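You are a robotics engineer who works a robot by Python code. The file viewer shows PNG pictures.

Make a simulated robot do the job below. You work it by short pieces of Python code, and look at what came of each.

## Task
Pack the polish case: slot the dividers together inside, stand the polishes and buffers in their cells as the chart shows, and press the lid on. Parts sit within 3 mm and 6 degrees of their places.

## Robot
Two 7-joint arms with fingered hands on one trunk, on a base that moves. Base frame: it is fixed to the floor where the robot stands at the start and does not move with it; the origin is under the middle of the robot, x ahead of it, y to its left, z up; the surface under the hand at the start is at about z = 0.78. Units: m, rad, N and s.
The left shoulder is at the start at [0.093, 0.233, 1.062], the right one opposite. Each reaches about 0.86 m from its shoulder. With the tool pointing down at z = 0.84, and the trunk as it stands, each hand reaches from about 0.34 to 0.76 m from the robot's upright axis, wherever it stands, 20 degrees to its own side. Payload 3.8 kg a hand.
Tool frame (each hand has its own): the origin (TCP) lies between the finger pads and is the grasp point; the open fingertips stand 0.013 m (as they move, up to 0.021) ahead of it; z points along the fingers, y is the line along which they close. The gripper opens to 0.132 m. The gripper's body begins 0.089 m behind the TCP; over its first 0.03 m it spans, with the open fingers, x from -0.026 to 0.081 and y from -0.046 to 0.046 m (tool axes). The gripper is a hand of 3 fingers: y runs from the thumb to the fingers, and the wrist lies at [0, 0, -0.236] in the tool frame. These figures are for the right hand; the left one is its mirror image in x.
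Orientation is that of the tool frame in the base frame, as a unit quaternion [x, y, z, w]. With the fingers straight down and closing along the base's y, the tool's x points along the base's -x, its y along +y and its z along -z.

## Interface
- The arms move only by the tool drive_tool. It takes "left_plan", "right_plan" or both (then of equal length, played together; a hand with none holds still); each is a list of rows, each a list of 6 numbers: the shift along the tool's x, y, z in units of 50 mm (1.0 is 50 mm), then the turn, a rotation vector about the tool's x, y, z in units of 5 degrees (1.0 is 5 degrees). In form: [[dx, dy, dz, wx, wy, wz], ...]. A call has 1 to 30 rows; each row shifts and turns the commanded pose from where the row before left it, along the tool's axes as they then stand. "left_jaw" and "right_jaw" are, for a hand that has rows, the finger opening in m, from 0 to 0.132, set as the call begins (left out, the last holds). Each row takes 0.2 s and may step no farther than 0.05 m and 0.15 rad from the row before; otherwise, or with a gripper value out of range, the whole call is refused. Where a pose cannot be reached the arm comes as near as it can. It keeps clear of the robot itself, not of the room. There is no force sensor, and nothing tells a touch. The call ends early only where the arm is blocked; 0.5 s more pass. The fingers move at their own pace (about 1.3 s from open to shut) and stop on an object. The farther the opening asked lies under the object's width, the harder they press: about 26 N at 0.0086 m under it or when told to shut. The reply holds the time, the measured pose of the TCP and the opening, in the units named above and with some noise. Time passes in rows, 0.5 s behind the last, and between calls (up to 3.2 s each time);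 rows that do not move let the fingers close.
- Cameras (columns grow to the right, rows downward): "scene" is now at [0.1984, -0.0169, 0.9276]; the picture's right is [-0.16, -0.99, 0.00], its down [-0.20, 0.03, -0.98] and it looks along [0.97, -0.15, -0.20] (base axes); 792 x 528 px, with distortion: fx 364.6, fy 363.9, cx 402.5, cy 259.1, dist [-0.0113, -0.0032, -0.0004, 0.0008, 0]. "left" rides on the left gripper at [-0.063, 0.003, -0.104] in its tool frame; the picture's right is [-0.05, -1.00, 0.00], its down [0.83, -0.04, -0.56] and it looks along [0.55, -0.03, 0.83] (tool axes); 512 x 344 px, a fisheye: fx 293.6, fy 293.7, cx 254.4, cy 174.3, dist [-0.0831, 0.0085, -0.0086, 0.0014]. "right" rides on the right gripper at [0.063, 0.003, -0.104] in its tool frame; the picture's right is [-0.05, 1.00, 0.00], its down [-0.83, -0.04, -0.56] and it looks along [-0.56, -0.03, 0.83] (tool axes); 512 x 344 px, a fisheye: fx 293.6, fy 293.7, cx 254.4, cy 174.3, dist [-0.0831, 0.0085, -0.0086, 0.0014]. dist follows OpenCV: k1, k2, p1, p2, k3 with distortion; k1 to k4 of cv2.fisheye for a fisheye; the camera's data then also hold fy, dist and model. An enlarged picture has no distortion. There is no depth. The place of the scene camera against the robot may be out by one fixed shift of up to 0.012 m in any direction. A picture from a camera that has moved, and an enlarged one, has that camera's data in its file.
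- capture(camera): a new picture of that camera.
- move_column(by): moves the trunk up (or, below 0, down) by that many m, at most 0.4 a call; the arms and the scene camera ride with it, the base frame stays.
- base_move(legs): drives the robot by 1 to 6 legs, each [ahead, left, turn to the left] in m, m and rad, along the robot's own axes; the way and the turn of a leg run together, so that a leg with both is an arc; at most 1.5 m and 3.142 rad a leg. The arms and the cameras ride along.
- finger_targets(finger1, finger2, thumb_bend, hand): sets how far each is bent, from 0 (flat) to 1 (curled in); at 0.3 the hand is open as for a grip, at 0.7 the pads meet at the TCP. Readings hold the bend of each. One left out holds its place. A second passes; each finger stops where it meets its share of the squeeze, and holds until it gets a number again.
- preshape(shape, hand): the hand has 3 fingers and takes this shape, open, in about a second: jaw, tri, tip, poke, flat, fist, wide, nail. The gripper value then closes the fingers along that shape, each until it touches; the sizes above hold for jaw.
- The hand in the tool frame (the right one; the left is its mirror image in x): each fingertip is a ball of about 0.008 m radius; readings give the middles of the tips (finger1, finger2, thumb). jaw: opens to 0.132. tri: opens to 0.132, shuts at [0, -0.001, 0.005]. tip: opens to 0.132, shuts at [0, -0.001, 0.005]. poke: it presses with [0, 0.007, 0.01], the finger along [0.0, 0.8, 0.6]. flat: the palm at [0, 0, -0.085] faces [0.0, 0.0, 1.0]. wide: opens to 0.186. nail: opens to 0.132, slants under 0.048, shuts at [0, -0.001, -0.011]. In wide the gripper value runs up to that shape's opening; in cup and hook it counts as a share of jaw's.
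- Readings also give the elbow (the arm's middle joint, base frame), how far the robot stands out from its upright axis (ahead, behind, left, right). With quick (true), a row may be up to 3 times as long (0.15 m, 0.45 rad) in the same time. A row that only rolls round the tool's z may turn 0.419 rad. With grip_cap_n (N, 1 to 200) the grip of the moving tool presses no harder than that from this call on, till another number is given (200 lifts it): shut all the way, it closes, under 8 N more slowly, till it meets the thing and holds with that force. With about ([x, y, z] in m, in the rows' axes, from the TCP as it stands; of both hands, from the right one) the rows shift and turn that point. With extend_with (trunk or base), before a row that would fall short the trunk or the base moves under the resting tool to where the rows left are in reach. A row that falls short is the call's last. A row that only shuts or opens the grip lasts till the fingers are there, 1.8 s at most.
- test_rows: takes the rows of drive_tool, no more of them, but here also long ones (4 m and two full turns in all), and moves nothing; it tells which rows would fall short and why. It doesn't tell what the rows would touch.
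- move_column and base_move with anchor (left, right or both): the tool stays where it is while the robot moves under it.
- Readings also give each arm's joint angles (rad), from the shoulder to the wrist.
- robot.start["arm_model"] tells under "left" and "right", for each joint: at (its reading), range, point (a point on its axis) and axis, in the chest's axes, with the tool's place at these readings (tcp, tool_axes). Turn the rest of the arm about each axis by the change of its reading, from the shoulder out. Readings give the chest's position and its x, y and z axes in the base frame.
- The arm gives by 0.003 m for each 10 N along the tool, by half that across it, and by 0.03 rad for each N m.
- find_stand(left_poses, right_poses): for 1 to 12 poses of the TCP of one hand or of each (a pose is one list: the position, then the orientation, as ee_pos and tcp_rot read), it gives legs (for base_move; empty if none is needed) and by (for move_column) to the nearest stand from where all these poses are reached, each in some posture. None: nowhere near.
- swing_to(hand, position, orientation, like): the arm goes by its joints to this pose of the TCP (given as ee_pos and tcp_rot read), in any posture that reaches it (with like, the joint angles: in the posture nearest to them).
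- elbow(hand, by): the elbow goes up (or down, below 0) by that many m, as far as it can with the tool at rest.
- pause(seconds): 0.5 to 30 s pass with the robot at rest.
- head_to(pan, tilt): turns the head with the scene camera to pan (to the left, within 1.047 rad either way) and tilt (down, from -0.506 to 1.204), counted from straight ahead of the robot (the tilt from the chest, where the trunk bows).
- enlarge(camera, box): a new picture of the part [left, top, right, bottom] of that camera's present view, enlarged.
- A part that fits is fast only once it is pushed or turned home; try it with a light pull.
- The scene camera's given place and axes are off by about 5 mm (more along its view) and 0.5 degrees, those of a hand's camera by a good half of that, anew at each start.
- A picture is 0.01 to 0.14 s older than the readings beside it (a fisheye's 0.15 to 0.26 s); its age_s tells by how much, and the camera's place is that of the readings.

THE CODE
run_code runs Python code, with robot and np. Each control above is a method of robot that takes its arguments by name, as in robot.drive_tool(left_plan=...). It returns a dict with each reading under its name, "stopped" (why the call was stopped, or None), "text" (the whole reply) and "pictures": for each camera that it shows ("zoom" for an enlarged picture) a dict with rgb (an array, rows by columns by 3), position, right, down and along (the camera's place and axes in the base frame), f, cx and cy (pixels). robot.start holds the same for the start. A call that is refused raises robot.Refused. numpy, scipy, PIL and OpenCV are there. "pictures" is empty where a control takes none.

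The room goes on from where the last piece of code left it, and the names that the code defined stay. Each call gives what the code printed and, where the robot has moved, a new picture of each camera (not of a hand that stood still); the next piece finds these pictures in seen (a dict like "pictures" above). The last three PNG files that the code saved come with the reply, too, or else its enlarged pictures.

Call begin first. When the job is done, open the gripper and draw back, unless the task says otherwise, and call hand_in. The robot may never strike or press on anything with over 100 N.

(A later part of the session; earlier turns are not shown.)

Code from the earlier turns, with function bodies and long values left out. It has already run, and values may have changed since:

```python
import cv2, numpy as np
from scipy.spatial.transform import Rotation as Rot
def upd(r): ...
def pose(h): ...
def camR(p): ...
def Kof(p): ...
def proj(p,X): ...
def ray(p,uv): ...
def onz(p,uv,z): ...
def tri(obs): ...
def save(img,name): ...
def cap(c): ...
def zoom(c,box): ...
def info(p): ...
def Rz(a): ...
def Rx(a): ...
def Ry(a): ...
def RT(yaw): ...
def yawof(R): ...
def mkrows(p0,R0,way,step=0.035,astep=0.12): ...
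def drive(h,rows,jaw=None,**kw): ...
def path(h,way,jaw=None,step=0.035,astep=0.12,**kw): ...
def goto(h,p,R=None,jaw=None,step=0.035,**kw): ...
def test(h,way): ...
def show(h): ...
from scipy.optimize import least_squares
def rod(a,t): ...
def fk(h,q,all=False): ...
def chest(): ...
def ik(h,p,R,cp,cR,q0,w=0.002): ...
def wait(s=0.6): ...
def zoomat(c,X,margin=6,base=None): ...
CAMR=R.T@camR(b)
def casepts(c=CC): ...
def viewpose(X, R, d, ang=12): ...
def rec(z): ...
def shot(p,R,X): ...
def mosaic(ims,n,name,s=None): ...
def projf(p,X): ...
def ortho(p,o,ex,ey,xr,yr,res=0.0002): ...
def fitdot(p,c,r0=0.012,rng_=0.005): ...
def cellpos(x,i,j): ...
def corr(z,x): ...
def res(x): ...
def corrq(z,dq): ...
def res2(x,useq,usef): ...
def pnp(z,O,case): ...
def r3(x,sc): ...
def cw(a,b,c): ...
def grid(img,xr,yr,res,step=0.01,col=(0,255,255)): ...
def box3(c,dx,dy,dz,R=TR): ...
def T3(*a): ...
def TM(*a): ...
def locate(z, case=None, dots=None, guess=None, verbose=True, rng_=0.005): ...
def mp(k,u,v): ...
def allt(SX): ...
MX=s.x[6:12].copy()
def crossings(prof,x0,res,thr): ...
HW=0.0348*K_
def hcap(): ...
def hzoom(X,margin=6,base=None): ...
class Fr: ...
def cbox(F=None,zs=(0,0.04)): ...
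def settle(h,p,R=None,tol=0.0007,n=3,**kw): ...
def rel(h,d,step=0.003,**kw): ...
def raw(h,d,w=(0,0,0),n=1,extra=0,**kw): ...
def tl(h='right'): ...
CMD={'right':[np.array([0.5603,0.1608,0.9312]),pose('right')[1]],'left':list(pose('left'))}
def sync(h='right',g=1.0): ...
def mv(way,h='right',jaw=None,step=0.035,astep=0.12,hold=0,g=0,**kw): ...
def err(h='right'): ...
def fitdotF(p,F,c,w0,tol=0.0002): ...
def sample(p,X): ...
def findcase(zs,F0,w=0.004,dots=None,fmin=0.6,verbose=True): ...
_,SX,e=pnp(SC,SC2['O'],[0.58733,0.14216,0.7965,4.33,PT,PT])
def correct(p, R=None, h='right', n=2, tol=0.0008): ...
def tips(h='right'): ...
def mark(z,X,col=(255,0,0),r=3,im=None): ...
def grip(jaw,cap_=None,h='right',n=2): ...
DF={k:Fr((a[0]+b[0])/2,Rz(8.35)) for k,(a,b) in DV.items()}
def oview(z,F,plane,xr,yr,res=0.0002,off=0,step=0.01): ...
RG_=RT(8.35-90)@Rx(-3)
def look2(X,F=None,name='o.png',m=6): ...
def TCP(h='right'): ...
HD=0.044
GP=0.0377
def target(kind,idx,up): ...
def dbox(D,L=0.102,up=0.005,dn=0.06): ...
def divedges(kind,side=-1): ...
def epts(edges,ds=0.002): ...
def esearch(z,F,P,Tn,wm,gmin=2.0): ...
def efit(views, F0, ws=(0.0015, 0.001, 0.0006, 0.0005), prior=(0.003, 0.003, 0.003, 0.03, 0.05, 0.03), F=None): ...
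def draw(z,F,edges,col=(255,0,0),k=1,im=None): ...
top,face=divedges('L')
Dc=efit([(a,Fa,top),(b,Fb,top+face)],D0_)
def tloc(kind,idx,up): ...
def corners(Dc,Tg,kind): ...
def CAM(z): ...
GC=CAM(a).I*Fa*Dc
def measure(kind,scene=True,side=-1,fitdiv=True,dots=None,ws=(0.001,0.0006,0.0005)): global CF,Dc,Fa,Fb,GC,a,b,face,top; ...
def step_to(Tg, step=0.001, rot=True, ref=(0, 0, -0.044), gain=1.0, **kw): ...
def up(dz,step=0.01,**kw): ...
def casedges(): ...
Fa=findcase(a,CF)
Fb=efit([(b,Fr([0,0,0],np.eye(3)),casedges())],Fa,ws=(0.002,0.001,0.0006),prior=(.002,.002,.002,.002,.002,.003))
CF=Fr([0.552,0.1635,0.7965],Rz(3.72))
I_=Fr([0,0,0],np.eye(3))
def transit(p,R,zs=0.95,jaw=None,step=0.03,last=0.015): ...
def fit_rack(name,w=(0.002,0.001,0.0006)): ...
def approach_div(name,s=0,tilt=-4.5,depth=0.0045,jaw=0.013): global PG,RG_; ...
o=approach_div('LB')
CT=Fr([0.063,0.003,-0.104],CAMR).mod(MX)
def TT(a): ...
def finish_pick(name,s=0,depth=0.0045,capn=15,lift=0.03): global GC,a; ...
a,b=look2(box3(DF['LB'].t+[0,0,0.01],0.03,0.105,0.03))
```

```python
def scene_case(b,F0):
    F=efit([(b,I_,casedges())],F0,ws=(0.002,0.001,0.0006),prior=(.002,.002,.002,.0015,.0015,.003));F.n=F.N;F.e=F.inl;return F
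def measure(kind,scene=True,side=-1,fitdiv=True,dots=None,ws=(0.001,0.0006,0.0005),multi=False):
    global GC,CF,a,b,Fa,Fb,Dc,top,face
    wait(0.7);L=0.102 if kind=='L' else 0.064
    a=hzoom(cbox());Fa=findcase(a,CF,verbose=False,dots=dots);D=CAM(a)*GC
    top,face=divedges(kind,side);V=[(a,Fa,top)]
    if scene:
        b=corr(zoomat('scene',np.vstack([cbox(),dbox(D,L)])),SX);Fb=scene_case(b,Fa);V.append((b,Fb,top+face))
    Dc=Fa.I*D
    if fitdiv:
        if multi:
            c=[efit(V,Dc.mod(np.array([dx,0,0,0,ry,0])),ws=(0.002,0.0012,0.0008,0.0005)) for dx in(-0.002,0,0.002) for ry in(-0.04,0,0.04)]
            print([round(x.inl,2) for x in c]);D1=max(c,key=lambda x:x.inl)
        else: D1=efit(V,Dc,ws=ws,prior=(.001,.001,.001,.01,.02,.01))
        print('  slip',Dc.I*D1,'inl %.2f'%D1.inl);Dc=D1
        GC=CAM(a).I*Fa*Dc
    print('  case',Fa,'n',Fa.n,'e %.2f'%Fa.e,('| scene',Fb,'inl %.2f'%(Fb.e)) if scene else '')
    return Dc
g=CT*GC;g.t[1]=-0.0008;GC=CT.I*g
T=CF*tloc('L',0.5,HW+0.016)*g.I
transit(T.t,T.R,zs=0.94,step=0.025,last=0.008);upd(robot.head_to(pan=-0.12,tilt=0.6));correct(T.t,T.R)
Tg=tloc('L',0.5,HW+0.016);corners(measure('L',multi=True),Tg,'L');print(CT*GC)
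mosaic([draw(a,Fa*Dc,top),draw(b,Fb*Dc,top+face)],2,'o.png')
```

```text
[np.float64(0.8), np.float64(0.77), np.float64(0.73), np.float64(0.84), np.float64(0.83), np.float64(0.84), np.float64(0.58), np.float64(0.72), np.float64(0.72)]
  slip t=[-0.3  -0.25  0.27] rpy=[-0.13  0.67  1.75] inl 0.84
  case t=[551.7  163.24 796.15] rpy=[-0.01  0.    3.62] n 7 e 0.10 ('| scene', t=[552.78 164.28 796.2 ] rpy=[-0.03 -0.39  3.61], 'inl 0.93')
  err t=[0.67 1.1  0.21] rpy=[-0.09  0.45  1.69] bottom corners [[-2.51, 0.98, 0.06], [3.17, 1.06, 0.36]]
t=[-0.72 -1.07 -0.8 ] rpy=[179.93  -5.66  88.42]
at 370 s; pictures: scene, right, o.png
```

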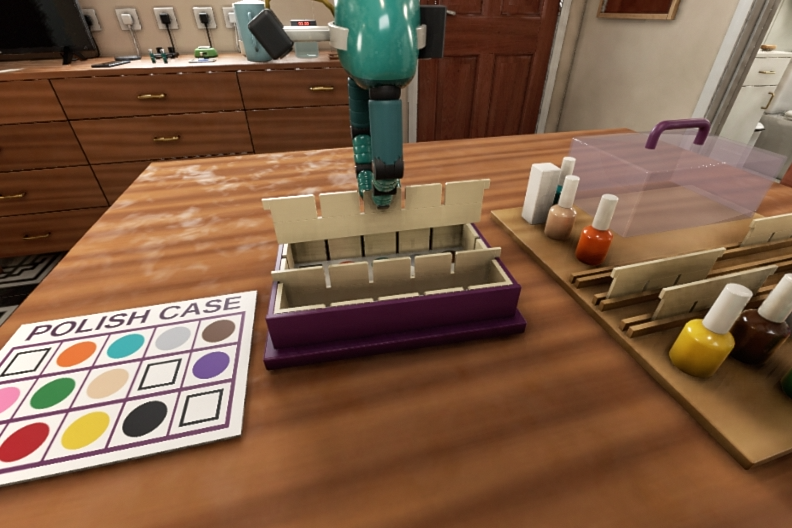

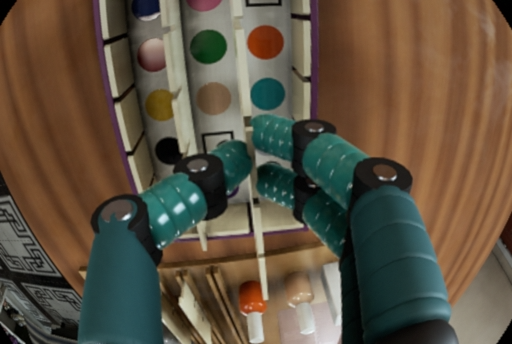

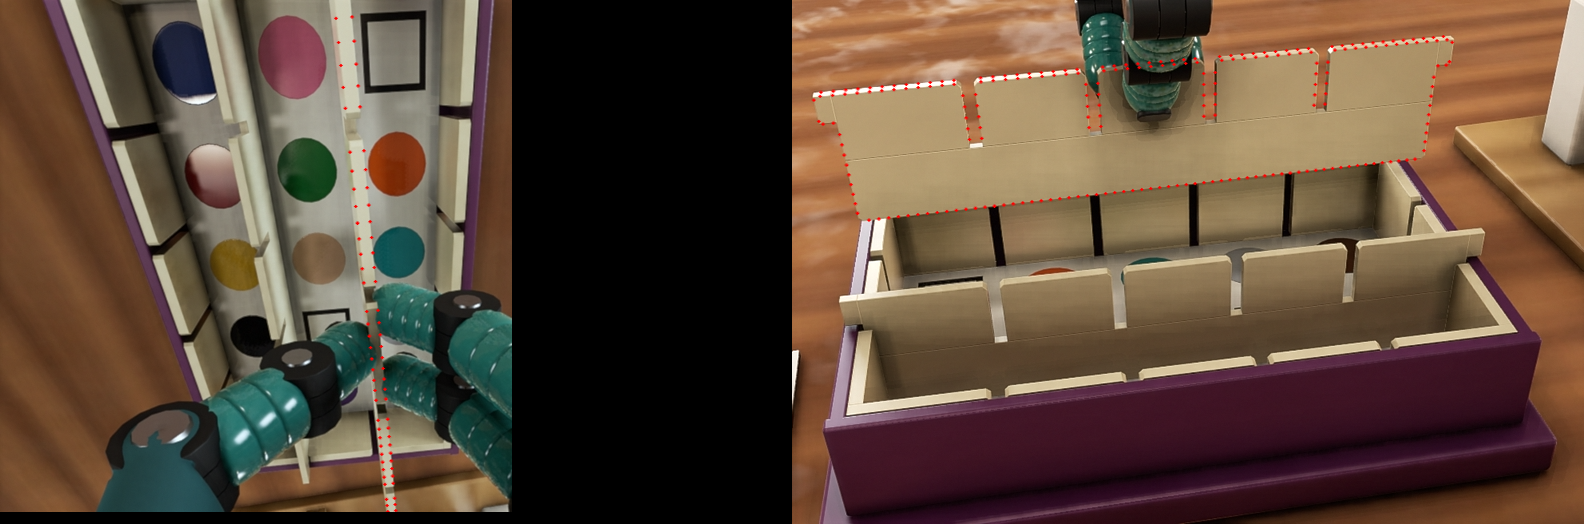

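```python
def flat(F): return Fr(F.t,Rz(np.degrees(np.arctan2(F.R[1,0],F.R[0,0]))))
def scene_case(b,F0):
    F=efit([(b,I_,casedges())],flat(F0),ws=(0.002,0.001,0.0006),prior=(.002,.002,.002,.0002,.0002,.002));F.n=F.N;F.e=F.inl;return F
def servo(kind,idx,ups,tol=0.0006,n=4,**kw):
    for k in range(n):
        Tg=tloc(kind,idx,HW+ups[min(k,len(ups)-1)])
        E=Tg.I*Dc;rot=np.linalg.norm(Rot.from_matrix(E.R).as_rotvec())>0.003
        step_to(Tg,rot=rot,gain=0.9);c=corners(measure(kind,**kw),Tg,kind)
        if k>=len(ups)-1 and np.abs(c[:,:2]).max()<tol: return True
    return False
print(servo('L',0.5,(0.006,0.003)))
mosaic([draw(a,Fa*Dc,top),draw(b,Fb*Dc,top+face)],2,'o.png')
```

```text
slip t=[-0.    0.1   0.13] rpy=[-0.06 -0.27  0.02] inl 0.89
  case t=[552.85 162.86 796.89] rpy=[-0.02 -0.01  3.74] n 6 e 0.05 ('| scene', t=[552.22 164.28 796.06] rpy=[0.   0.   3.66], 'inl 0.93')
  err t=[ 1.76  0.12 -0.12] rpy=[ 0.28 -0.35  0.18] bottom corners [[1.73, 0.34, 0.35], [2.33, 0.34, -0.6]]
  slip t=[ 0.03  0.05 -0.67] rpy=[0.01 0.75 0.04] inl 0.90
  case t=[551.37 163.14 796.31] rpy=[-0.01  0.    3.76] n 6 e 0.04 ('| scene', t=[553.27 164.3  796.55] rpy=[-0.   -0.9   3.65], 'inl 0.80')
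  err t=[-0.12  0.03 -0.17] rpy=[-0.07  1.02  0.23] bottom corners [[-1.3, -0.02, -0.27], [-0.51, -0.02, -0.06]]
  slip t=[-0.02 -0.17  0.86] rpy=[0.03 1.18 0.02] inl 0.87
  case t=[551.81 162.24 796.15] rpy=[-0.01 -0.    3.79] n 6 e 0.03 ('| scene', t=[556.4  162.93 794.49] rpy=[-0.   -1.27  3.73], 'inl 0.87')
  err t=[-0.98 -0.02  0.59] rpy=[-0.2   1.22 -0.25] bottom corners [[-1.5, -0.16, 0.27], [-2.32, -0.16, 0.93]]
  slip t=[ 0.04 -0.09 -0.4 ] rpy=[0.1  0.25 0.01] inl 0.88
  case t=[552.01 162.14 796.35] rpy=[-0.02 -0.04  3.65] n 6 e 0.03 ('| scene', t=[556.38 163.1  794.86] rpy=[-0.01 -1.5   3.73], 'inl 0.86')
  err t=[-0.07 -0.74  0.03] rpy=[0.07 0.31 0.22] bottom corners [[-0.69, -0.68, 0.16], [0.06, -0.68, -0.09]]
False
at 377 s; pictures: scene, right, o.png
```

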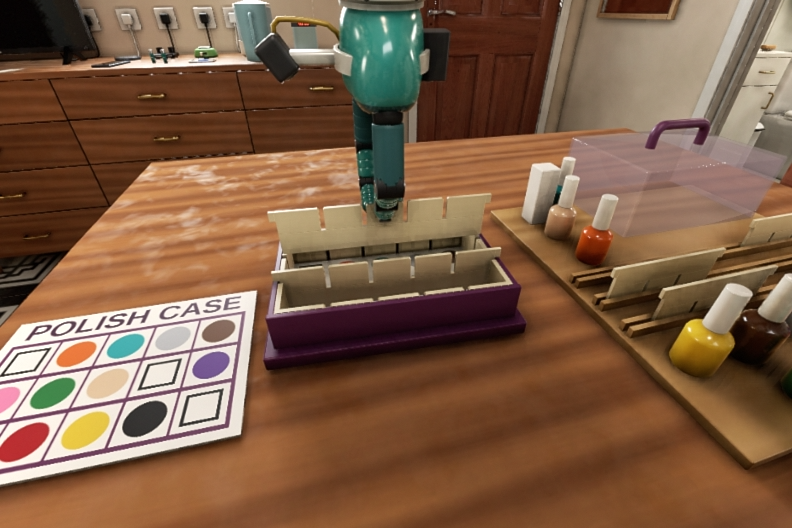

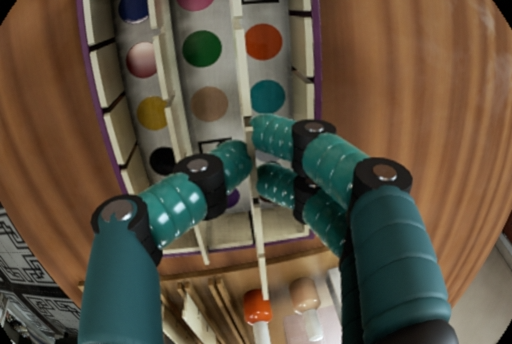

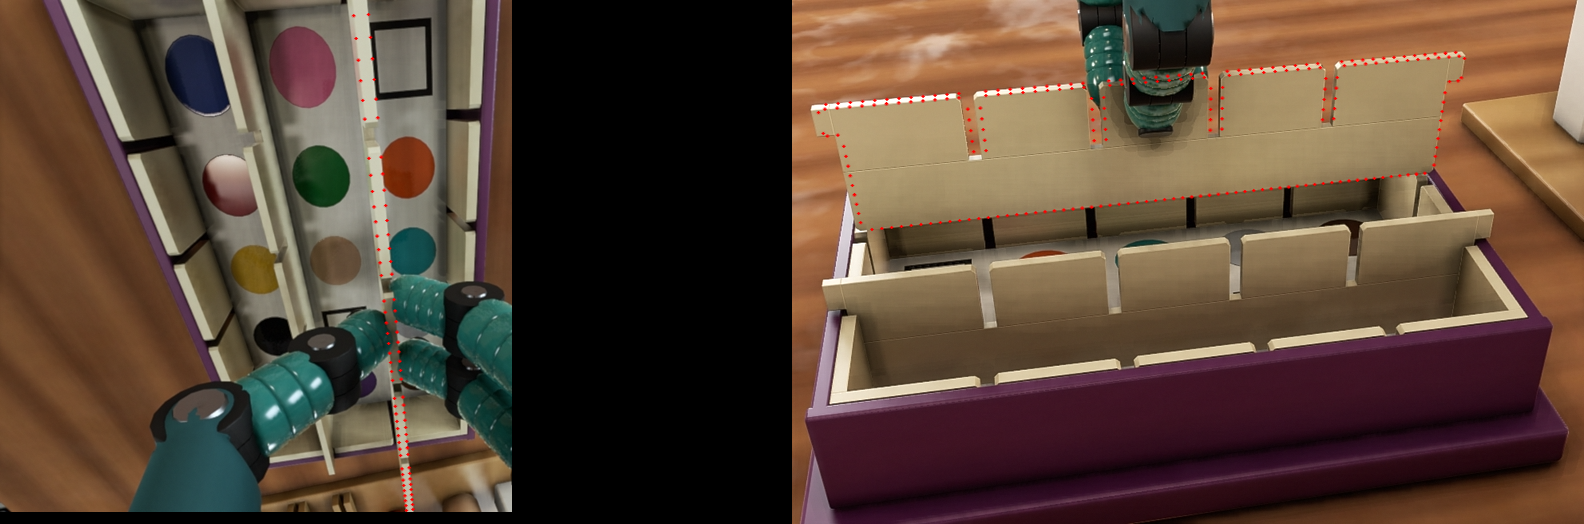

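```python
def efit(views,F0,ws=(0.0015,0.001,0.0006,0.0005),prior=(.003,.003,.003,.03,.05,.03),F=None):
    F=F0 if F is None else F;PT_=[epts(e) for _,_,e in views];prior=np.array(prior)
    for w in ws:
        M=[esearch(z,B*F,P,Tn,w) for (z,B,_),(P,Tn) in zip(views,PT_)]
        def raw_(x):
            Fx=F0.mod(x)
            return np.concatenate([((projf(z,(B*Fx)(P))-q)*n).sum(1)*sc for (z,B,_),(P,q,n,sc) in zip(views,M) if len(P)])/(w/4)
        def f(x):
            r=raw_(x);return np.r_[np.sign(r)*np.sqrt(np.log1p(r*r)),x/prior]
        x0=np.r_[F0.inv(F.t),Rot.from_matrix(F0.R.T@F.R).as_rotvec()]
        s=least_squares(f,x0,x_scale=np.minimum(prior,0.001),max_nfev=30);F=F0.mod(s.x)
    r=raw_(s.x)*w/4;F.inl=np.mean(np.abs(r)<0.0002);F.N=len(r)
    return F
def scene_case(b,F0):
    E=[e for e in casedges() if max(e[0][0],e[1][0])<-0.02]
    F=efit([(b,I_,E)],Fr(CFS.t,CFS.R),ws=(0.0015,0.001,0.0006),prior=(.0003,.001,.0001,1e-5,1e-5,.002));F.n=F.N;F.e=F.inl;return F
CFS=Fr([0.5522,0.16425,0.79615],Rz(3.66))
GC=CT.I*Fr([-0.0007,-0.00107,-0.0008],Rot.from_euler('xyz',[179.93,-5.5,88.42],degrees=True).as_matrix())
Tg=tloc('L',0.5,HW+0.003);corners(measure('L'),Tg,'L')
print(servo('L',0.5,(0.003,)))
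mosaic([draw(a,Fa*Dc,top),draw(b,Fb,casedges(),col=(0,255,0),im=draw(b,Fb*Dc,top+face))],2,'o.png')
```

```text
slip t=[ 0.02 -0.01  0.11] rpy=[-0.   -0.03  0.08] inl 0.90
  case t=[552.05 162.12 796.27] rpy=[-0.02 -0.04  3.67] n 7 e 0.06 ('| scene', t=[552.23 164.28 796.05] rpy=[ 0.   -0.    3.66], 'inl 1.00')
  err t=[-0.13 -0.59  0.2 ] rpy=[ 0.   -1.77  0.19] bottom corners [[0.92, -0.59, 0.22], [1.54, -0.58, 0.21]]
  slip t=[-0.    0.04  0.03] rpy=[0.06 0.4  0.06] inl 0.84
  case t=[551.71 163.24 796.49] rpy=[-0.03 -0.03  3.72] n 6 e 0.05 ('| scene', t=[552.22 164.29 796.05] rpy=[ 0.   -0.    3.67], 'inl 1.00')
  err t=[-0.44 -0.4   0.08] rpy=[0.33 0.1  0.26] bottom corners [[-0.95, -0.16, 0.63], [-0.08, -0.15, -0.47]]
  slip t=[-0.35 -0.03  0.19] rpy=[0.43 0.43 1.09] inl 0.77
  case t=[551.74 163.28 796.71] rpy=[-0.02 -0.03  3.73] n 6 e 0.04 ('| scene', t=[552.22 164.22 796.06] rpy=[ 0.   -0.    3.67], 'inl 1.00')
  err t=[0.34 0.15 0.1 ] rpy=[0.33 0.64 0.86] bottom corners [[-1.59, 0.39, 0.66], [1.28, 0.41, -0.45]]
  slip t=[-0.03  0.01  0.14] rpy=[0.02 0.02 0.04] inl 0.78
  case t=[551.35 163.3  797.6 ] rpy=[-0.04 -0.03  3.67] n 7 e 0.07 ('| scene', t=[552.23 164.28 796.05] rpy=[ 0.   -0.    3.66], 'inl 1.00')
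  err t=[ 0.27  0.32 -0.03] rpy=[ 0.2  -0.12  0.1 ] bottom corners [[0.2, 0.48, 0.32], [0.53, 0.48, -0.37]]
True
at 382 s; pictures: scene, o.png
```

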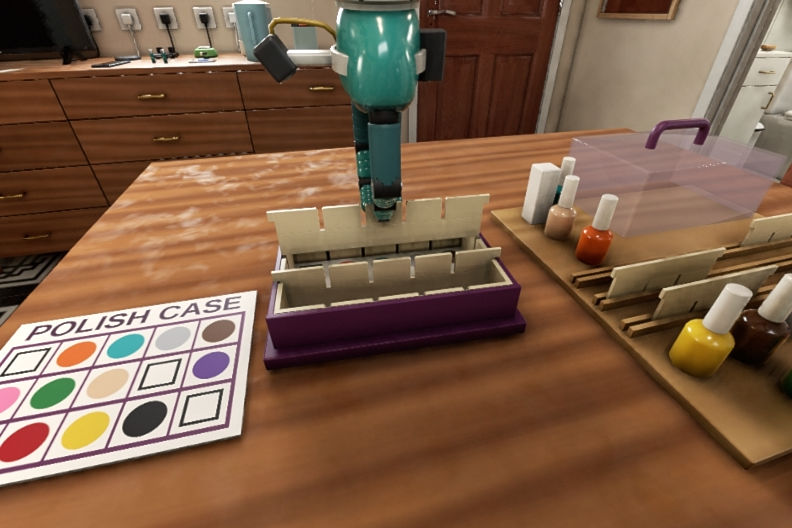

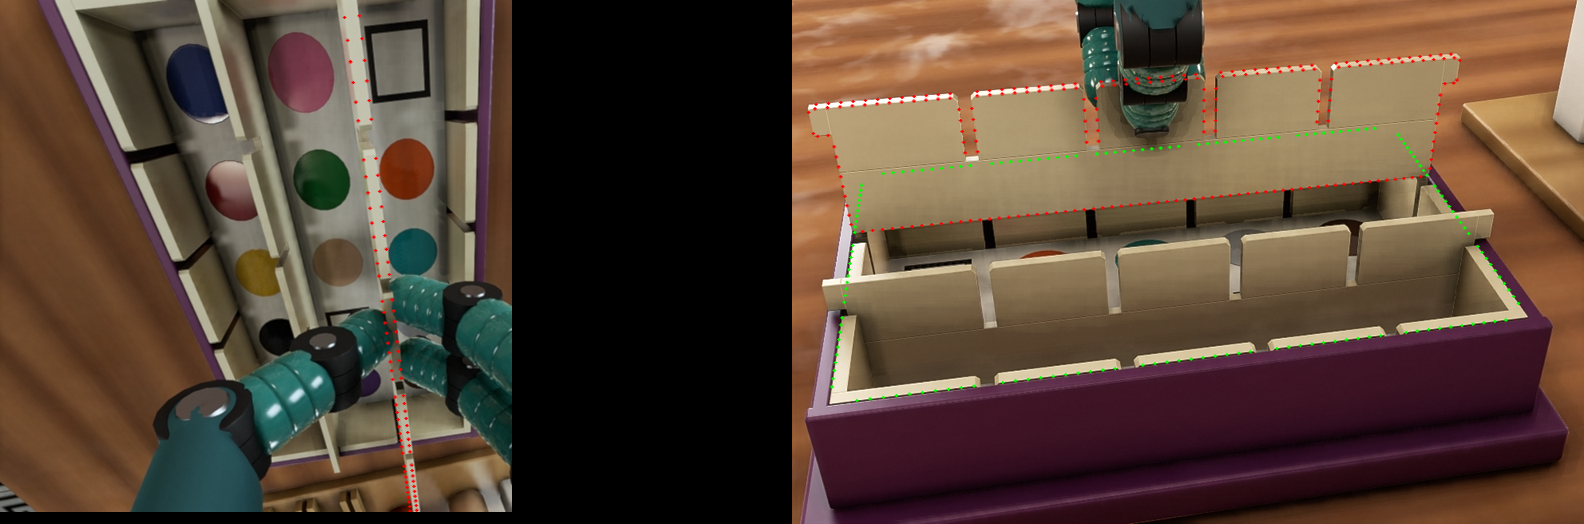

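```python
Tg=tloc('L',0.5,HW-0.005);step_to(Tg,rot=False);c=corners(measure('L'),Tg,'L');print(err())
save(draw(b,Fb*Dc,top+face),'o2.png')
if c[:,2].max()<0.0025:
    Tg=tloc('L',0.5,0.015);step_to(Tg,step=0.0015,rot=False,ref=(0,0,-0.02));c=corners(measure('L'),Tg,'L');print(err())
save(draw(b,Fb*Dc,top+face),'o.png')
```

```text
slip t=[-0.06  0.18  0.19] rpy=[ 0.27 -0.73  0.14] inl 0.60
  case t=[552.42 163.39 796.12] rpy=[-0.03 -0.02  3.8 ] n 6 e 0.04 ('| scene', t=[552.25 164.19 796.04] rpy=[ 0.   -0.    3.66], 'inl 1.00')
  err t=[-1.57 -1.81  0.33] rpy=[ 0.58 -0.81  0.24] bottom corners [[-1.36, -1.37, 1.31], [-0.53, -1.36, -0.63]]
[-1.18 -0.9   0.19  0.48  0.08  0.33]
  slip t=[ 0.5   0.35 -0.8 ] rpy=[-0.15  1.09  0.04] inl 0.66
  case t=[551.25 163.86 795.92] rpy=[ 0.02 -0.07  3.66] n 8 e 0.07 ('| scene', t=[552.25 164.25 796.09] rpy=[ 0.   -0.    3.67], 'inl 1.00')
  err t=[1.44 1.84 1.96] rpy=[0.21 0.33 0.3 ] bottom corners [[0.68, 2.0, 2.32], [1.7, 2.0, 1.6]]
[-0.46  0.21  3.99  0.4   0.16  0.32]
at 387 s; pictures: scene, right, o2.png, o.png
```

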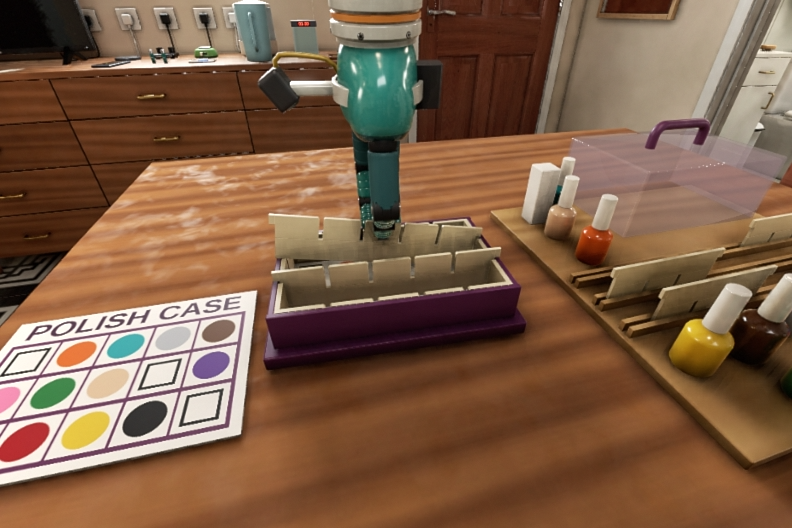

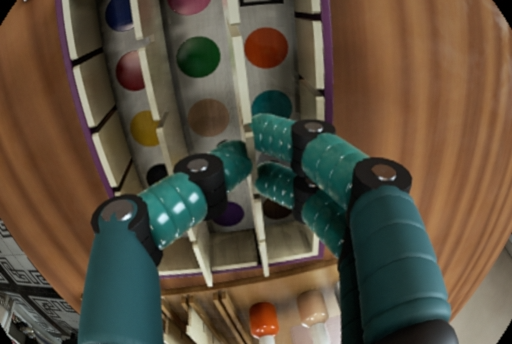

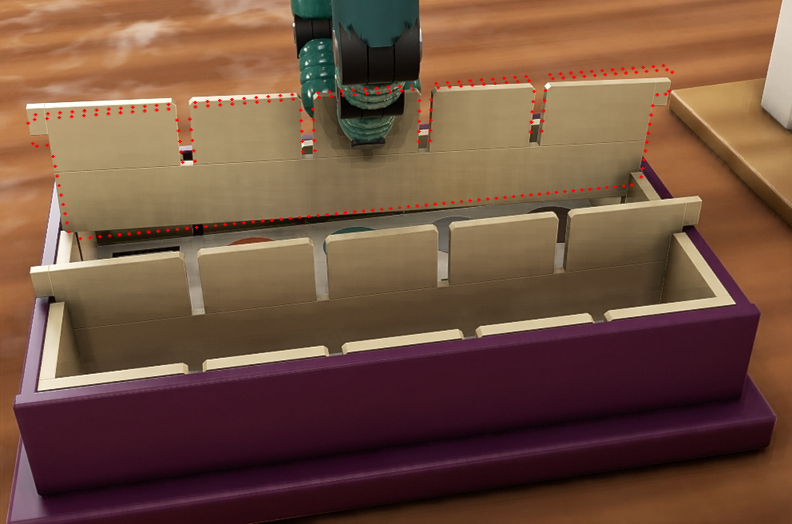

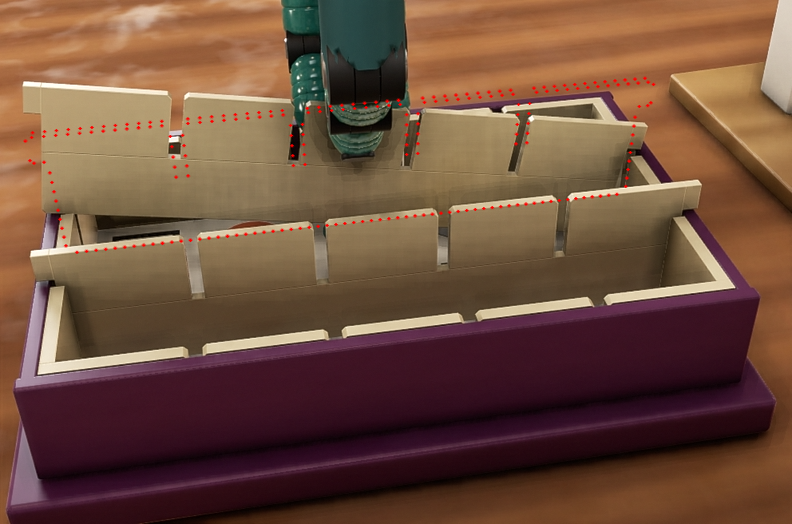

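```python
top,face=divedges('L');V=[(a,Fa,top),(b,Fb,top+face)]
c=[efit(V,Dc.mod(np.array([0,0,dz,np.radians(rx),0,0])),ws=(0.003,0.002,0.0012,0.0008,0.0005)) for rx in(7,9,11) for dz in(0,0.002)]
print([(round(x.inl,2),x.N) for x in c]);Dc=max(c,key=lambda x:x.inl*x.N);print(Dc);GC=CAM(a).I*Fa*Dc
save(draw(b,Fb*Dc,top+face),'o2.png')
up(0.02,0.002);up(0.025,0.004)
def measure(kind,scene=True,side=-1,fitdiv=True,dots=None,ws=(0.001,0.0006,0.0005),multi=False,thr=0.72):
    global GC,CF,a,b,Fa,Fb,Dc,top,face
    wait(0.7);L=0.102 if kind=='L' else 0.064
    a=hzoom(cbox());Fa=findcase(a,CF,verbose=False,dots=dots);D=CAM(a)*GC
    top,face=divedges(kind,side);V=[(a,Fa,top)]
    if scene:
        b=corr(zoomat('scene',np.vstack([cbox(),dbox(D,L)])),SX);Fb=scene_case(b,Fa);V.append((b,Fb,top+face))
    Dc=Fa.I*D
    if fitdiv:
        D1=efit(V,Dc,ws=ws,prior=(.001,.001,.001,.01,.02,.01))
        if multi or D1.inl<thr:
            c=[D1]+[efit(V,Dc.mod(np.array([dx,0,0,rx,ry,0])),ws=(0.002,0.0012,0.0008,0.0005)) for dx,rx,ry in[(0,0,0),(-.002,0,0),(.002,0,0),(0,0,.04),(0,0,-.04),(0,.03,0),(0,-.03,0),(0,.06,0),(0,-.06,0)]]
            print('  multi',[round(float(x.inl),2) for x in c]);D1=max(c,key=lambda x:x.inl*x.N)
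        print('  slip',Dc.I*D1,'inl %.2f'%D1.inl);Dc=D1
        GC=CAM(a).I*Fa*Dc
    print('  case',Fa,'n',Fa.n,'e %.2f'%Fa.e,('| scene inl %.2f'%(Fb.e)) if scene else '')
    return Dc
corners(measure('L'),tloc('L',0.5,HW),'L');save(draw(b,Fb*Dc,top+face),'o.png')
```

```text
[(np.float64(0.65), 393), (np.float64(0.6), 399), (np.float64(0.79), 442), (np.float64(0.79), 445), (np.float64(0.8), 445), (np.float64(0.65), 400)]
t=[20.36  0.42 60.95] rpy=[10.3   1.51  0.97]
  multi [0.48, 0.51, 0.53, 0.41, 0.51, 0.52, 0.48, 0.51, 0.49, 0.56]
  slip t=[-0.89 -0.11  0.85] rpy=[-5.62  0.1  -1.4 ] inl 0.56
  case t=[552.07 162.26 796.21] rpy=[-0.02 -0.    3.7 ] n 8 e 0.13 | scene inl 1.00
  err t=[-0.06  1.26 26.21] rpy=[ 4.38  1.92 -0.45] bottom corners [[-0.51, 4.34, 33.72], [-2.51, 4.91, 19.0]]
at 392 s; pictures: scene, right, o2.png, o.png
```

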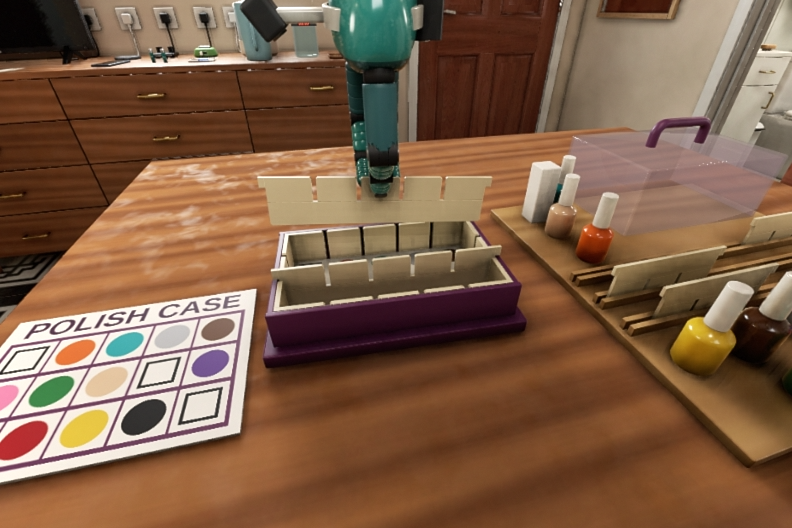

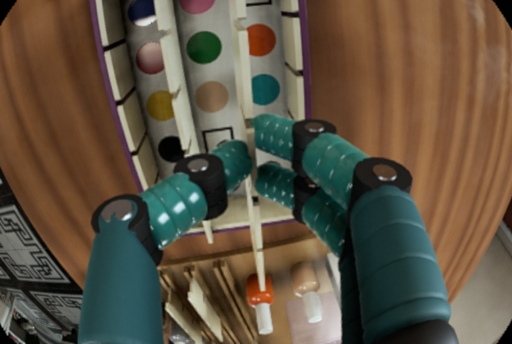

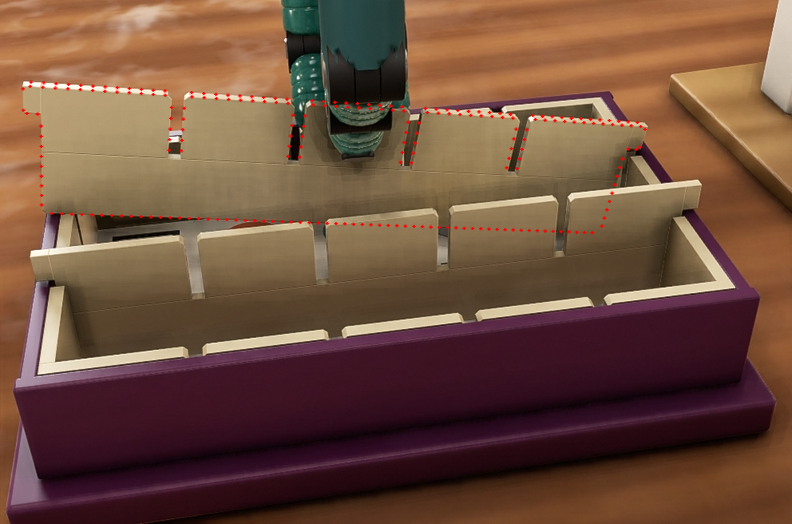

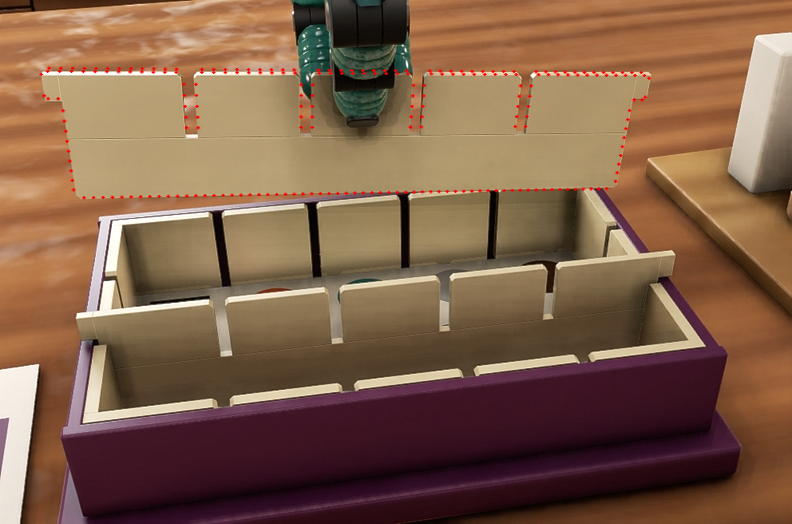

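```python
grip(0.0,25,n=3)
corners(measure('L',multi=True),tloc('L',0.5,HW),'L')
Tg=tloc('L',0.5,HW+0.028);step_to(Tg);corners(measure('L',multi=True),Tg,'L');print(CT*GC)
save(draw(b,Fb*Dc,top+face),'o.png')
def quick(kind='L'):
    global a,Fa,Dc
    wait(0.7);a=hzoom(cbox());Fa=findcase(a,CF,verbose=False);Dc=Fa.I*CAM(a)*GC;return Dc
Tg=tloc('L',0.5,HW)
for dz,st in[(-.002,.001)]*5+[(0.012,0.003)]+[(-.002,.0005)]*5+[(-0.006,0.0005),(-.006,0.003)]:
    up(dz,st);print(dz,st,Tg.I*quick(),err()[:3])
```

```text
gap 0.0 [[0.0121, 0.0047, 0.0052], [-0.0122, 0.0055, 0.0053], [0.0004, -0.008, 0.0032]]
  multi [0.69, 0.7, 0.86, 0.76, 0.71, 0.76, 0.68, 0.71, 0.64, 0.51]
  slip t=[-1.41  0.6   0.38] rpy=[-0.78 -1.91 -1.02] inl 0.86
  case t=[552.12 162.34 796.28] rpy=[-0.   -0.01  3.68] n 7 e 0.11 | scene inl 1.00
  err t=[-1.49  1.89 26.51] rpy=[ 3.55  0.1  -1.58] bottom corners [[1.17, 4.4, 32.57], [-4.16, 4.84, 20.62]]
  multi [0.87, 0.84, 0.84, 0.81, 0.83, 0.83, 0.84, 0.84, 0.58, 0.5]
  slip t=[-0.01 -0.08  0.03] rpy=[-0.01 -0.25 -0.02] inl 0.87
  case t=[550.96 163.45 796.6 ] rpy=[0.08 0.01 3.74] n 8 e 0.20 | scene inl 1.00
  err t=[ 0.54 -0.86  0.47] rpy=[ 0.07 -0.42 -0.16] bottom corners [[1.13, -0.81, 0.6], [0.58, -0.81, 0.35]]
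t=[-1.44 -3.02 -2.21] rpy=[-175.89   -6.16   88.87]
-0.002 0.001 t=[ 0.63 -1.02 26.93] rpy=[ 0.1  -0.4  -0.17] [0.87 0.41 1.61]
-0.002 0.001 t=[-0.22  0.23 23.76] rpy=[ 0.09 -0.42 -0.16] [-1.13  1.11  0.71]
-0.002 0.001 t=[-0.5   0.13 22.39] rpy=[ 0.09 -0.44 -0.15] [-0.23  3.11  1.11]
-0.002 0.001 t=[ 0.38 -0.43 19.52] rpy=[ 0.15 -0.41 -0.15] [-0.43  1.51  0.11]
-0.002 0.001 t=[ 0.39 -0.41 18.39] rpy=[ 0.14 -0.4  -0.16] [0.67 0.71 1.61]
0.012 0.003 t=[ 0.36 -0.01 29.94] rpy=[ 0.07 -0.47 -0.15] [0.27 1.21 0.41]
-0.002 0.0005 t=[ 0.14 -0.89 28.04] rpy=[ 0.07 -0.47 -0.16] [0.17 0.51 1.31]
-0.002 0.0005 t=[ 0.23 -0.96 25.75] rpy=[ 0.1  -0.44 -0.16] [ 0.97  0.31 -0.19]
-0.002 0.0005 t=[-0.01 -2.1  23.41] rpy=[ 0.12 -0.46 -0.15] [ 0.67 -0.49 -0.19]
-0.002 0.0005 t=[-0.57 -1.02 21.97] rpy=[ 0.06 -0.48 -0.12] [-0.23  0.41 -0.19]
-0.002 0.0005 t=[-0.42 -2.03 19.52] rpy=[ 0.12 -0.4  -0.16] [-0.03  0.41 -0.49]
-0.006 0.0005 t=[-0.97 -2.38 13.17] rpy=[ 0.16 -0.4  -0.16] [-0.63 -0.29  0.01]
-0.006 0.003 t=[-1.09 -2.66  7.84] rpy=[ 0.12 -0.42 -0.18] [-0.83 -1.29  1.51]
at 417 s; pictures: scene, right, o.png
```

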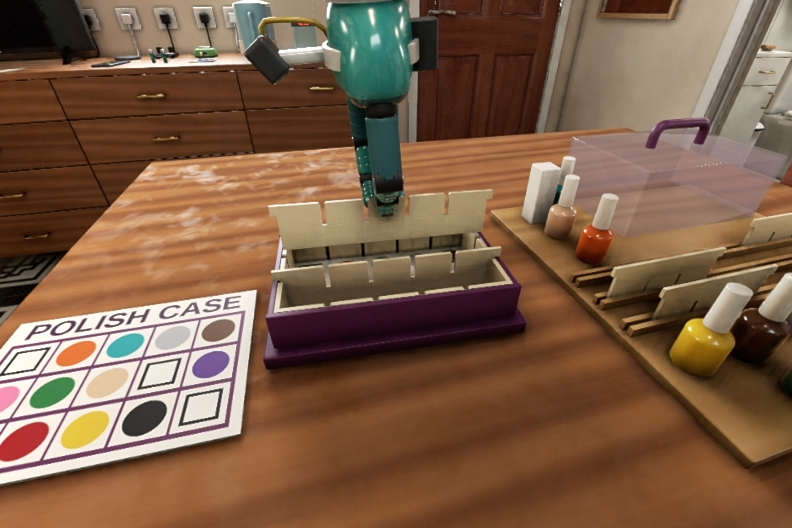

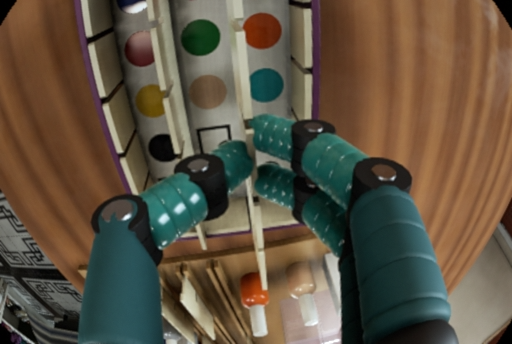

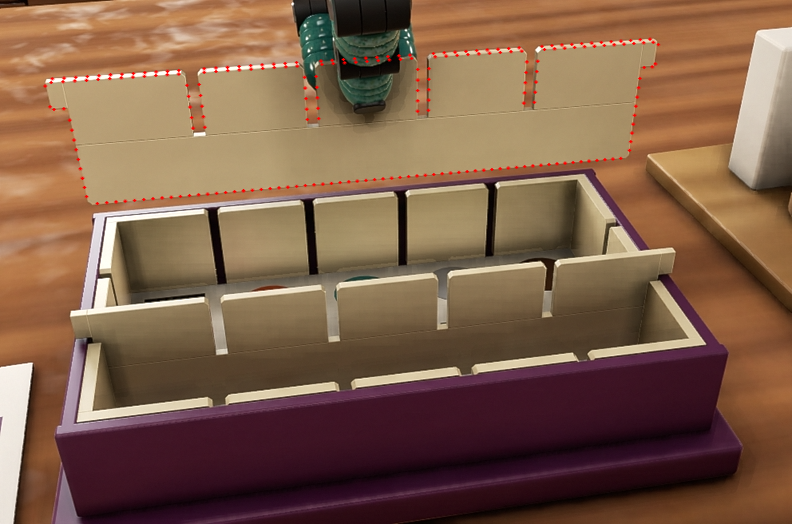

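```python
def enter(kind,idx,z0=0.0015,zin=-0.004,n=14,**kw):
    T0=tloc(kind,idx,HW)
    c=corners(Dc,T0,kind)
    for k in range(n):
        zc=c[:,2];lat=np.abs(c[:,0]).max();lon=abs(c[:,1].mean())
        if zc.max()<zin and Dc.inl>0.68: print('ENTERED');return True
        E=T0.I*Dc;rv=Rot.from_matrix(E.R).as_rotvec()
        if zc.min()>z0+0.0015: z=z0 if zc.min()<z0+0.004 else z0+0.0015
        elif abs(zc[0]-zc[1])>0.0025 and zc.min()<0: z=zc.mean();print('  one end is caught')
        elif (lat<0.0010 and lon<0.0008) or zc.max()<-0.0015: z=zc.mean()-0.0025
        else: z=max(zc.mean(),0.001) if zc.mean()>-0.0005 else zc.mean()
        free=zc.min()>0.0003
        if free and np.linalg.norm(rv*[1,.4,1.3])>0.005: step_to(tloc(kind,idx,HW+z),rot=True)
        else: step_to(tloc(kind,idx,HW+z),rot=False,gain=0.9)
        print('step',k,'aim z %.1f'%(z*1000));measure(kind,**kw);c=corners(Dc,T0,kind)
        if Dc.inl<0.6: print('poor fit');return False
    return False
measure('L');print(enter('L',0.5));save(draw(b,Fb*Dc,top+face),'o.png')
```

```text
slip t=[-0.16  0.24  0.16] rpy=[0.26 0.42 0.25] inl 0.81
  case t=[551.73 164.14 796.61] rpy=[-0.02 -0.05  3.72] n 7 e 0.08 | scene inl 1.00
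  err t=[-1.19 -2.45  8.06] rpy=[ 0.38 -0.01  0.06] bottom corners [[-1.29, -2.16, 8.71], [-1.08, -2.15, 7.42]]
step 0 aim z 3.0
  slip t=[-0.08  0.07 -0.07] rpy=[-0.03  0.04  0.02] inl 0.80
  case t=[551.25 164.   796.3 ] rpy=[-0.07 -0.03  3.66] n 8 e 0.08 | scene inl 1.00
  err t=[0.3  0.02 2.63] rpy=[-0.1   0.21  0.11] bottom corners [[-0.06, -0.06, 2.46], [0.33, -0.06, 2.8]]
step 1 aim z 0.1
  slip t=[0.01 0.05 0.2 ] rpy=[-0.37  0.08 -0.04] inl 0.80
  case t=[552.11 163.19 797.14] rpy=[-0.   -0.03  3.6 ] n 7 e 0.04 | scene inl 1.00
  err t=[0.64 1.68 0.85] rpy=[-0.42  0.26  0.1 ] bottom corners [[0.28, 1.35, 0.14], [0.62, 1.36, 1.56]]
step 2 aim z 1.0
  slip t=[-0.07  0.05 -0.05] rpy=[-0.04 -0.02 -0.02] inl 0.80
  case t=[551.85 163.02 796.95] rpy=[-0.01 -0.04  3.62] n 8 e 0.09 | scene inl 1.00
  err t=[0.2  0.47 0.81] rpy=[-0.49  0.23  0.06] bottom corners [[-0.08, 0.09, -0.01], [0.13, 0.09, 1.64]]
step 3 aim z -1.7
  slip t=[-0.15 -0.03  0.11] rpy=[-0.35  0.34 -0.26] inl 0.78
  case t=[550.92 163.65 796.68] rpy=[-0.02 -0.02  3.62] n 7 e 0.04 | scene inl 1.00
  err t=[-0.59  0.17 -1.12] rpy=[-0.97  0.61 -0.23] bottom corners [[-0.69, -0.58, -2.74], [-1.43, -0.55, 0.53]]
  one end is caught
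step 4 aim z -1.1
  slip t=[-0.16  0.07  0.16] rpy=[0.02 0.6  0.35] inl 0.85
  case t=[551.84 162.75 796.3 ] rpy=[-0.07 -0.04  3.66] n 8 e 0.09 | scene inl 1.00
  err t=[-0.03  0.02 -0.88] rpy=[-0.91  1.27  0.11] bottom corners [[-1.23, -0.69, -2.39], [-0.78, -0.67, 0.66]]
  one end is caught
step 5 aim z -0.9
  slip t=[-0.08  0.05  0.06] rpy=[-0.19  0.65  0.13] inl 0.85
  case t=[551.4  163.86 797.45] rpy=[ 0.02 -0.08  3.77] n 8 e 0.09 | scene inl 1.00
  err t=[ 0.47  0.6  -0.71] rpy=[-1.07  1.88  0.24] bottom corners [[-1.43, -0.25, -2.48], [-0.51, -0.21, 1.13]]
  one end is caught
step 6 aim z -0.7
  slip t=[ 0.33  0.05 -0.06] rpy=[-0.38  2.01  0.08] inl 0.82
  case t=[551.96 163.28 796.5 ] rpy=[-0.02 -0.04  3.71] n 7 e 0.04 | scene inl 1.00
  err t=[ 2.09  1.1  -1.42] rpy=[-1.42  3.91  0.31] bottom corners [[-1.59, -0.04, -3.68], [-0.22, 0.03, 1.07]]
  one end is caught
step 7 aim z -1.3
  slip t=[ 0.04 -0.07  0.07] rpy=[ 0.15  0.77 -0.01] inl 0.83
  case t=[551.53 163.96 796.41] rpy=[-0.02 -0.07  3.65] n 8 e 0.08 | scene inl 1.00
  err t=[ 2.67  0.99 -1.27] rpy=[-1.36  4.68  0.26] bottom corners [[-1.54, -0.09, -3.39], [-0.29, -0.04, 1.16]]
  one end is caught
step 8 aim z -1.1
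  slip t=[ 0.17 -0.01 -0.02] rpy=[0.13 1.26 0.03] inl 0.82
  case t=[551.56 163.95 797.42] rpy=[-0.02 -0.05  3.58] n 7 e 0.05 | scene inl 1.00
  err t=[ 3.77  0.69 -1.05] rpy=[-1.18  5.93  0.27] bottom corners [[-1.44, -0.26, -2.79], [-0.1, -0.22, 1.18]]
  one end is caught
step 9 aim z -0.8
  slip t=[-0.05  0.09 -0.  ] rpy=[-0.54 -0.96  0.42] inl 0.74
  case t=[550.72 163.89 795.92] rpy=[-0.01 -0.02  3.69] n 7 e 0.05 | scene inl 1.00
  err t=[ 4.93  1.43 -0.89] rpy=[-1.64  4.98  0.78] bottom corners [[-0.42, 0.07, -3.46], [2.69, 0.17, 2.04]]
  one end is caught
step 10 aim z -0.7
  slip t=[0.04 0.03 0.  ] rpy=[ 0.36 -0.22  0.54] inl 0.83
  case t=[550.86 163.89 795.99] rpy=[-0.   -0.01  3.68] n 7 e 0.05 | scene inl 1.00
  err t=[ 4.59  1.02 -0.77] rpy=[-1.24  4.76  1.32] bottom corners [[-1.43, -0.07, -2.68], [3.35, 0.03, 1.47]]
  one end is caught
step 11 aim z -0.6
  slip t=[-0.03 -0.21 -0.02] rpy=[ 0.15 -0.62 -0.15] inl 0.83
  case t=[551.62 163.7  796.03] rpy=[-0.04 -0.06  3.76] n 8 e 0.08 | scene inl 1.00
  err t=[ 3.54  1.22 -0.6 ] rpy=[-1.16  4.07  1.14] bottom corners [[-1.63, 0.22, -2.44], [2.5, 0.3, 1.47]]
  one end is caught
step 12 aim z -0.5
  slip t=[-0.04  0.5  -0.04] rpy=[-0.69 -0.55 -0.08] inl 0.81
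  case t=[552.2  164.15 795.79] rpy=[ 0.05 -0.1   3.75] n 8 e 0.10 | scene inl 1.00
  err t=[ 2.6   1.56 -1.52] rpy=[-1.72  3.54  1.06] bottom corners [[-2.06, 0.13, -4.3], [1.87, 0.26, 1.46]]
  one end is caught
step 13 aim z -1.4
  slip t=[-0.09 -0.22  0.13] rpy=[-0.12  0.09 -0.15] inl 0.78
  case t=[550.8  164.77 797.71] rpy=[-0.02 -0.03  3.77] n 8 e 0.09 | scene inl 1.00
  err t=[ 2.32  0.57 -1.21] rpy=[-1.57  3.48  0.95] bottom corners [[-2.1, -0.74, -3.75], [1.44, -0.63, 1.54]]
False
at 437 s; pictures: scene, right, o.png
```

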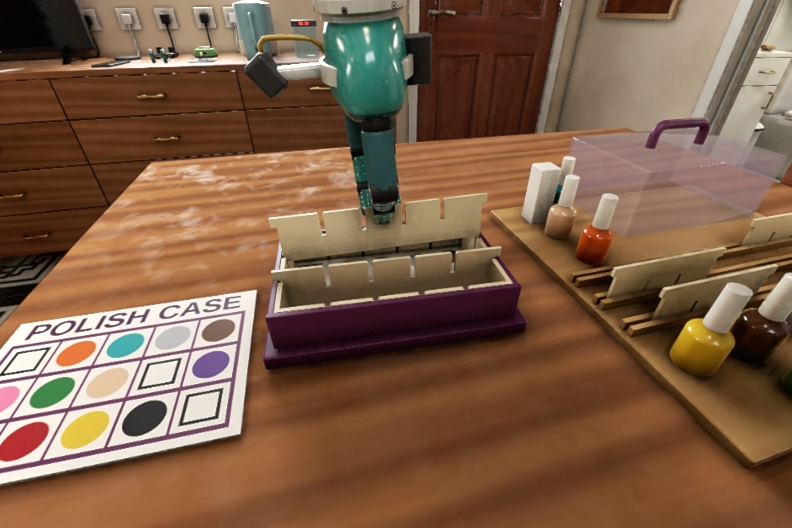

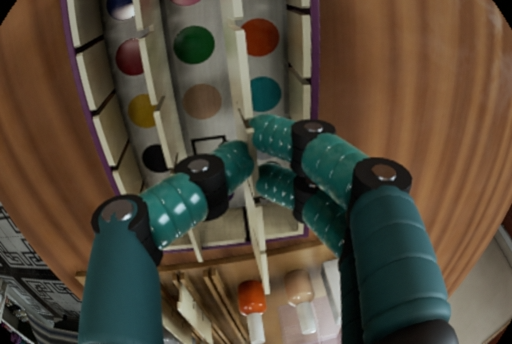

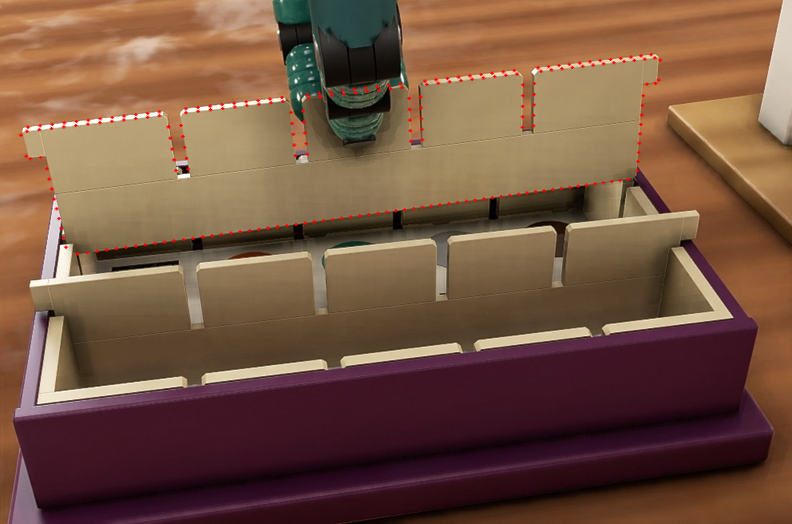

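```python
def topstep(kind,idx,dz=0,ylon=0.0,dpitch=0,yaw=True,gain=0.9):
    # lateral and yaw by the top edge, lengthwise by the bottom edge
    T0=tloc(kind,idx,HW);E=T0.I*Dc;W=Fa*T0
    yw=np.arctan2(-E.R[0,1],E.R[1,1]) if yaw else 0
    bot=E([0,0,-HD]);d=np.array([-E.t[0]*gain,(ylon-bot[1])*gain,dz])
    dR=Rot.from_rotvec(W.R@[np.radians(dpitch),0,-yw*gain]).as_matrix()
    piv=(Fa*Dc).t;p=pose('right')[0];c=CMD['right']
    mv([(c[0]+W.R@d+(dR@(p-piv)-(p-piv)),dR@c[1],0.001)])
for k in range(3):
    topstep('L',0.5,ylon=0.0004);measure('L');corners(Dc,tloc('L',0.5,HW),'L')
e1=corr(zoomat('scene',(Fb*Dc)([[0,0.105,-0.03],[0,0.085,-0.052]])),SX);e2=corr(zoomat('scene',(Fb*Dc)([[0,-0.105,-0.03],[0,-0.085,-0.052]])),SX)
mosaic([e1,e2,draw(a,Fa*Dc,top),draw(b,Fb*Dc,top+face)],2,'o.png')
```

```text
multi [0.57, 0.81, 0.8, 0.91, 0.81, 0.8, 0.8, 0.61, 0.82, 0.55]
  slip t=[ 3.1  -0.36 -1.45] rpy=[ 1.39  0.9  -0.  ] inl 0.91
  case t=[551.   163.96 796.41] rpy=[-0.08 -0.07  3.72] n 8 e 0.09 | scene inl 1.00
  err t=[ 3.27  1.24 -1.86] rpy=[-0.35  4.36 -0.12] bottom corners [[0.07, 0.97, -2.32], [-0.23, 0.98, -1.14]]
  multi [0.71, 0.61, 0.6, 0.85, 0.69, 0.88, 0.6, 0.67, 0.57, 0.65]
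  slip t=[-0.42  0.05  0.17] rpy=[-0.74 -4.31 -0.05] inl 0.88
  case t=[550.69 162.97 795.99] rpy=[ 0.05 -0.01  3.69] n 8 e 0.10 | scene inl 1.00
  err t=[-0.27  1.76 -2.81] rpy=[-1.15  0.01 -0.11] bottom corners [[-0.1, 0.86, -4.73], [-0.47, 0.9, -0.87]]
  slip t=[ 0.    0.05 -0.04] rpy=[0.02 0.15 0.  ] inl 0.89
  case t=[551.97 163.1  796.17] rpy=[-0.02 -0.1   3.68] n 7 e 0.05 | scene inl 1.00
  err t=[-0.16  1.13 -2.69] rpy=[-1.1   0.17 -0.13] bottom corners [[-0.08, 0.26, -4.54], [-0.5, 0.3, -0.83]]
at 441 s; pictures: scene, right, o.png
```

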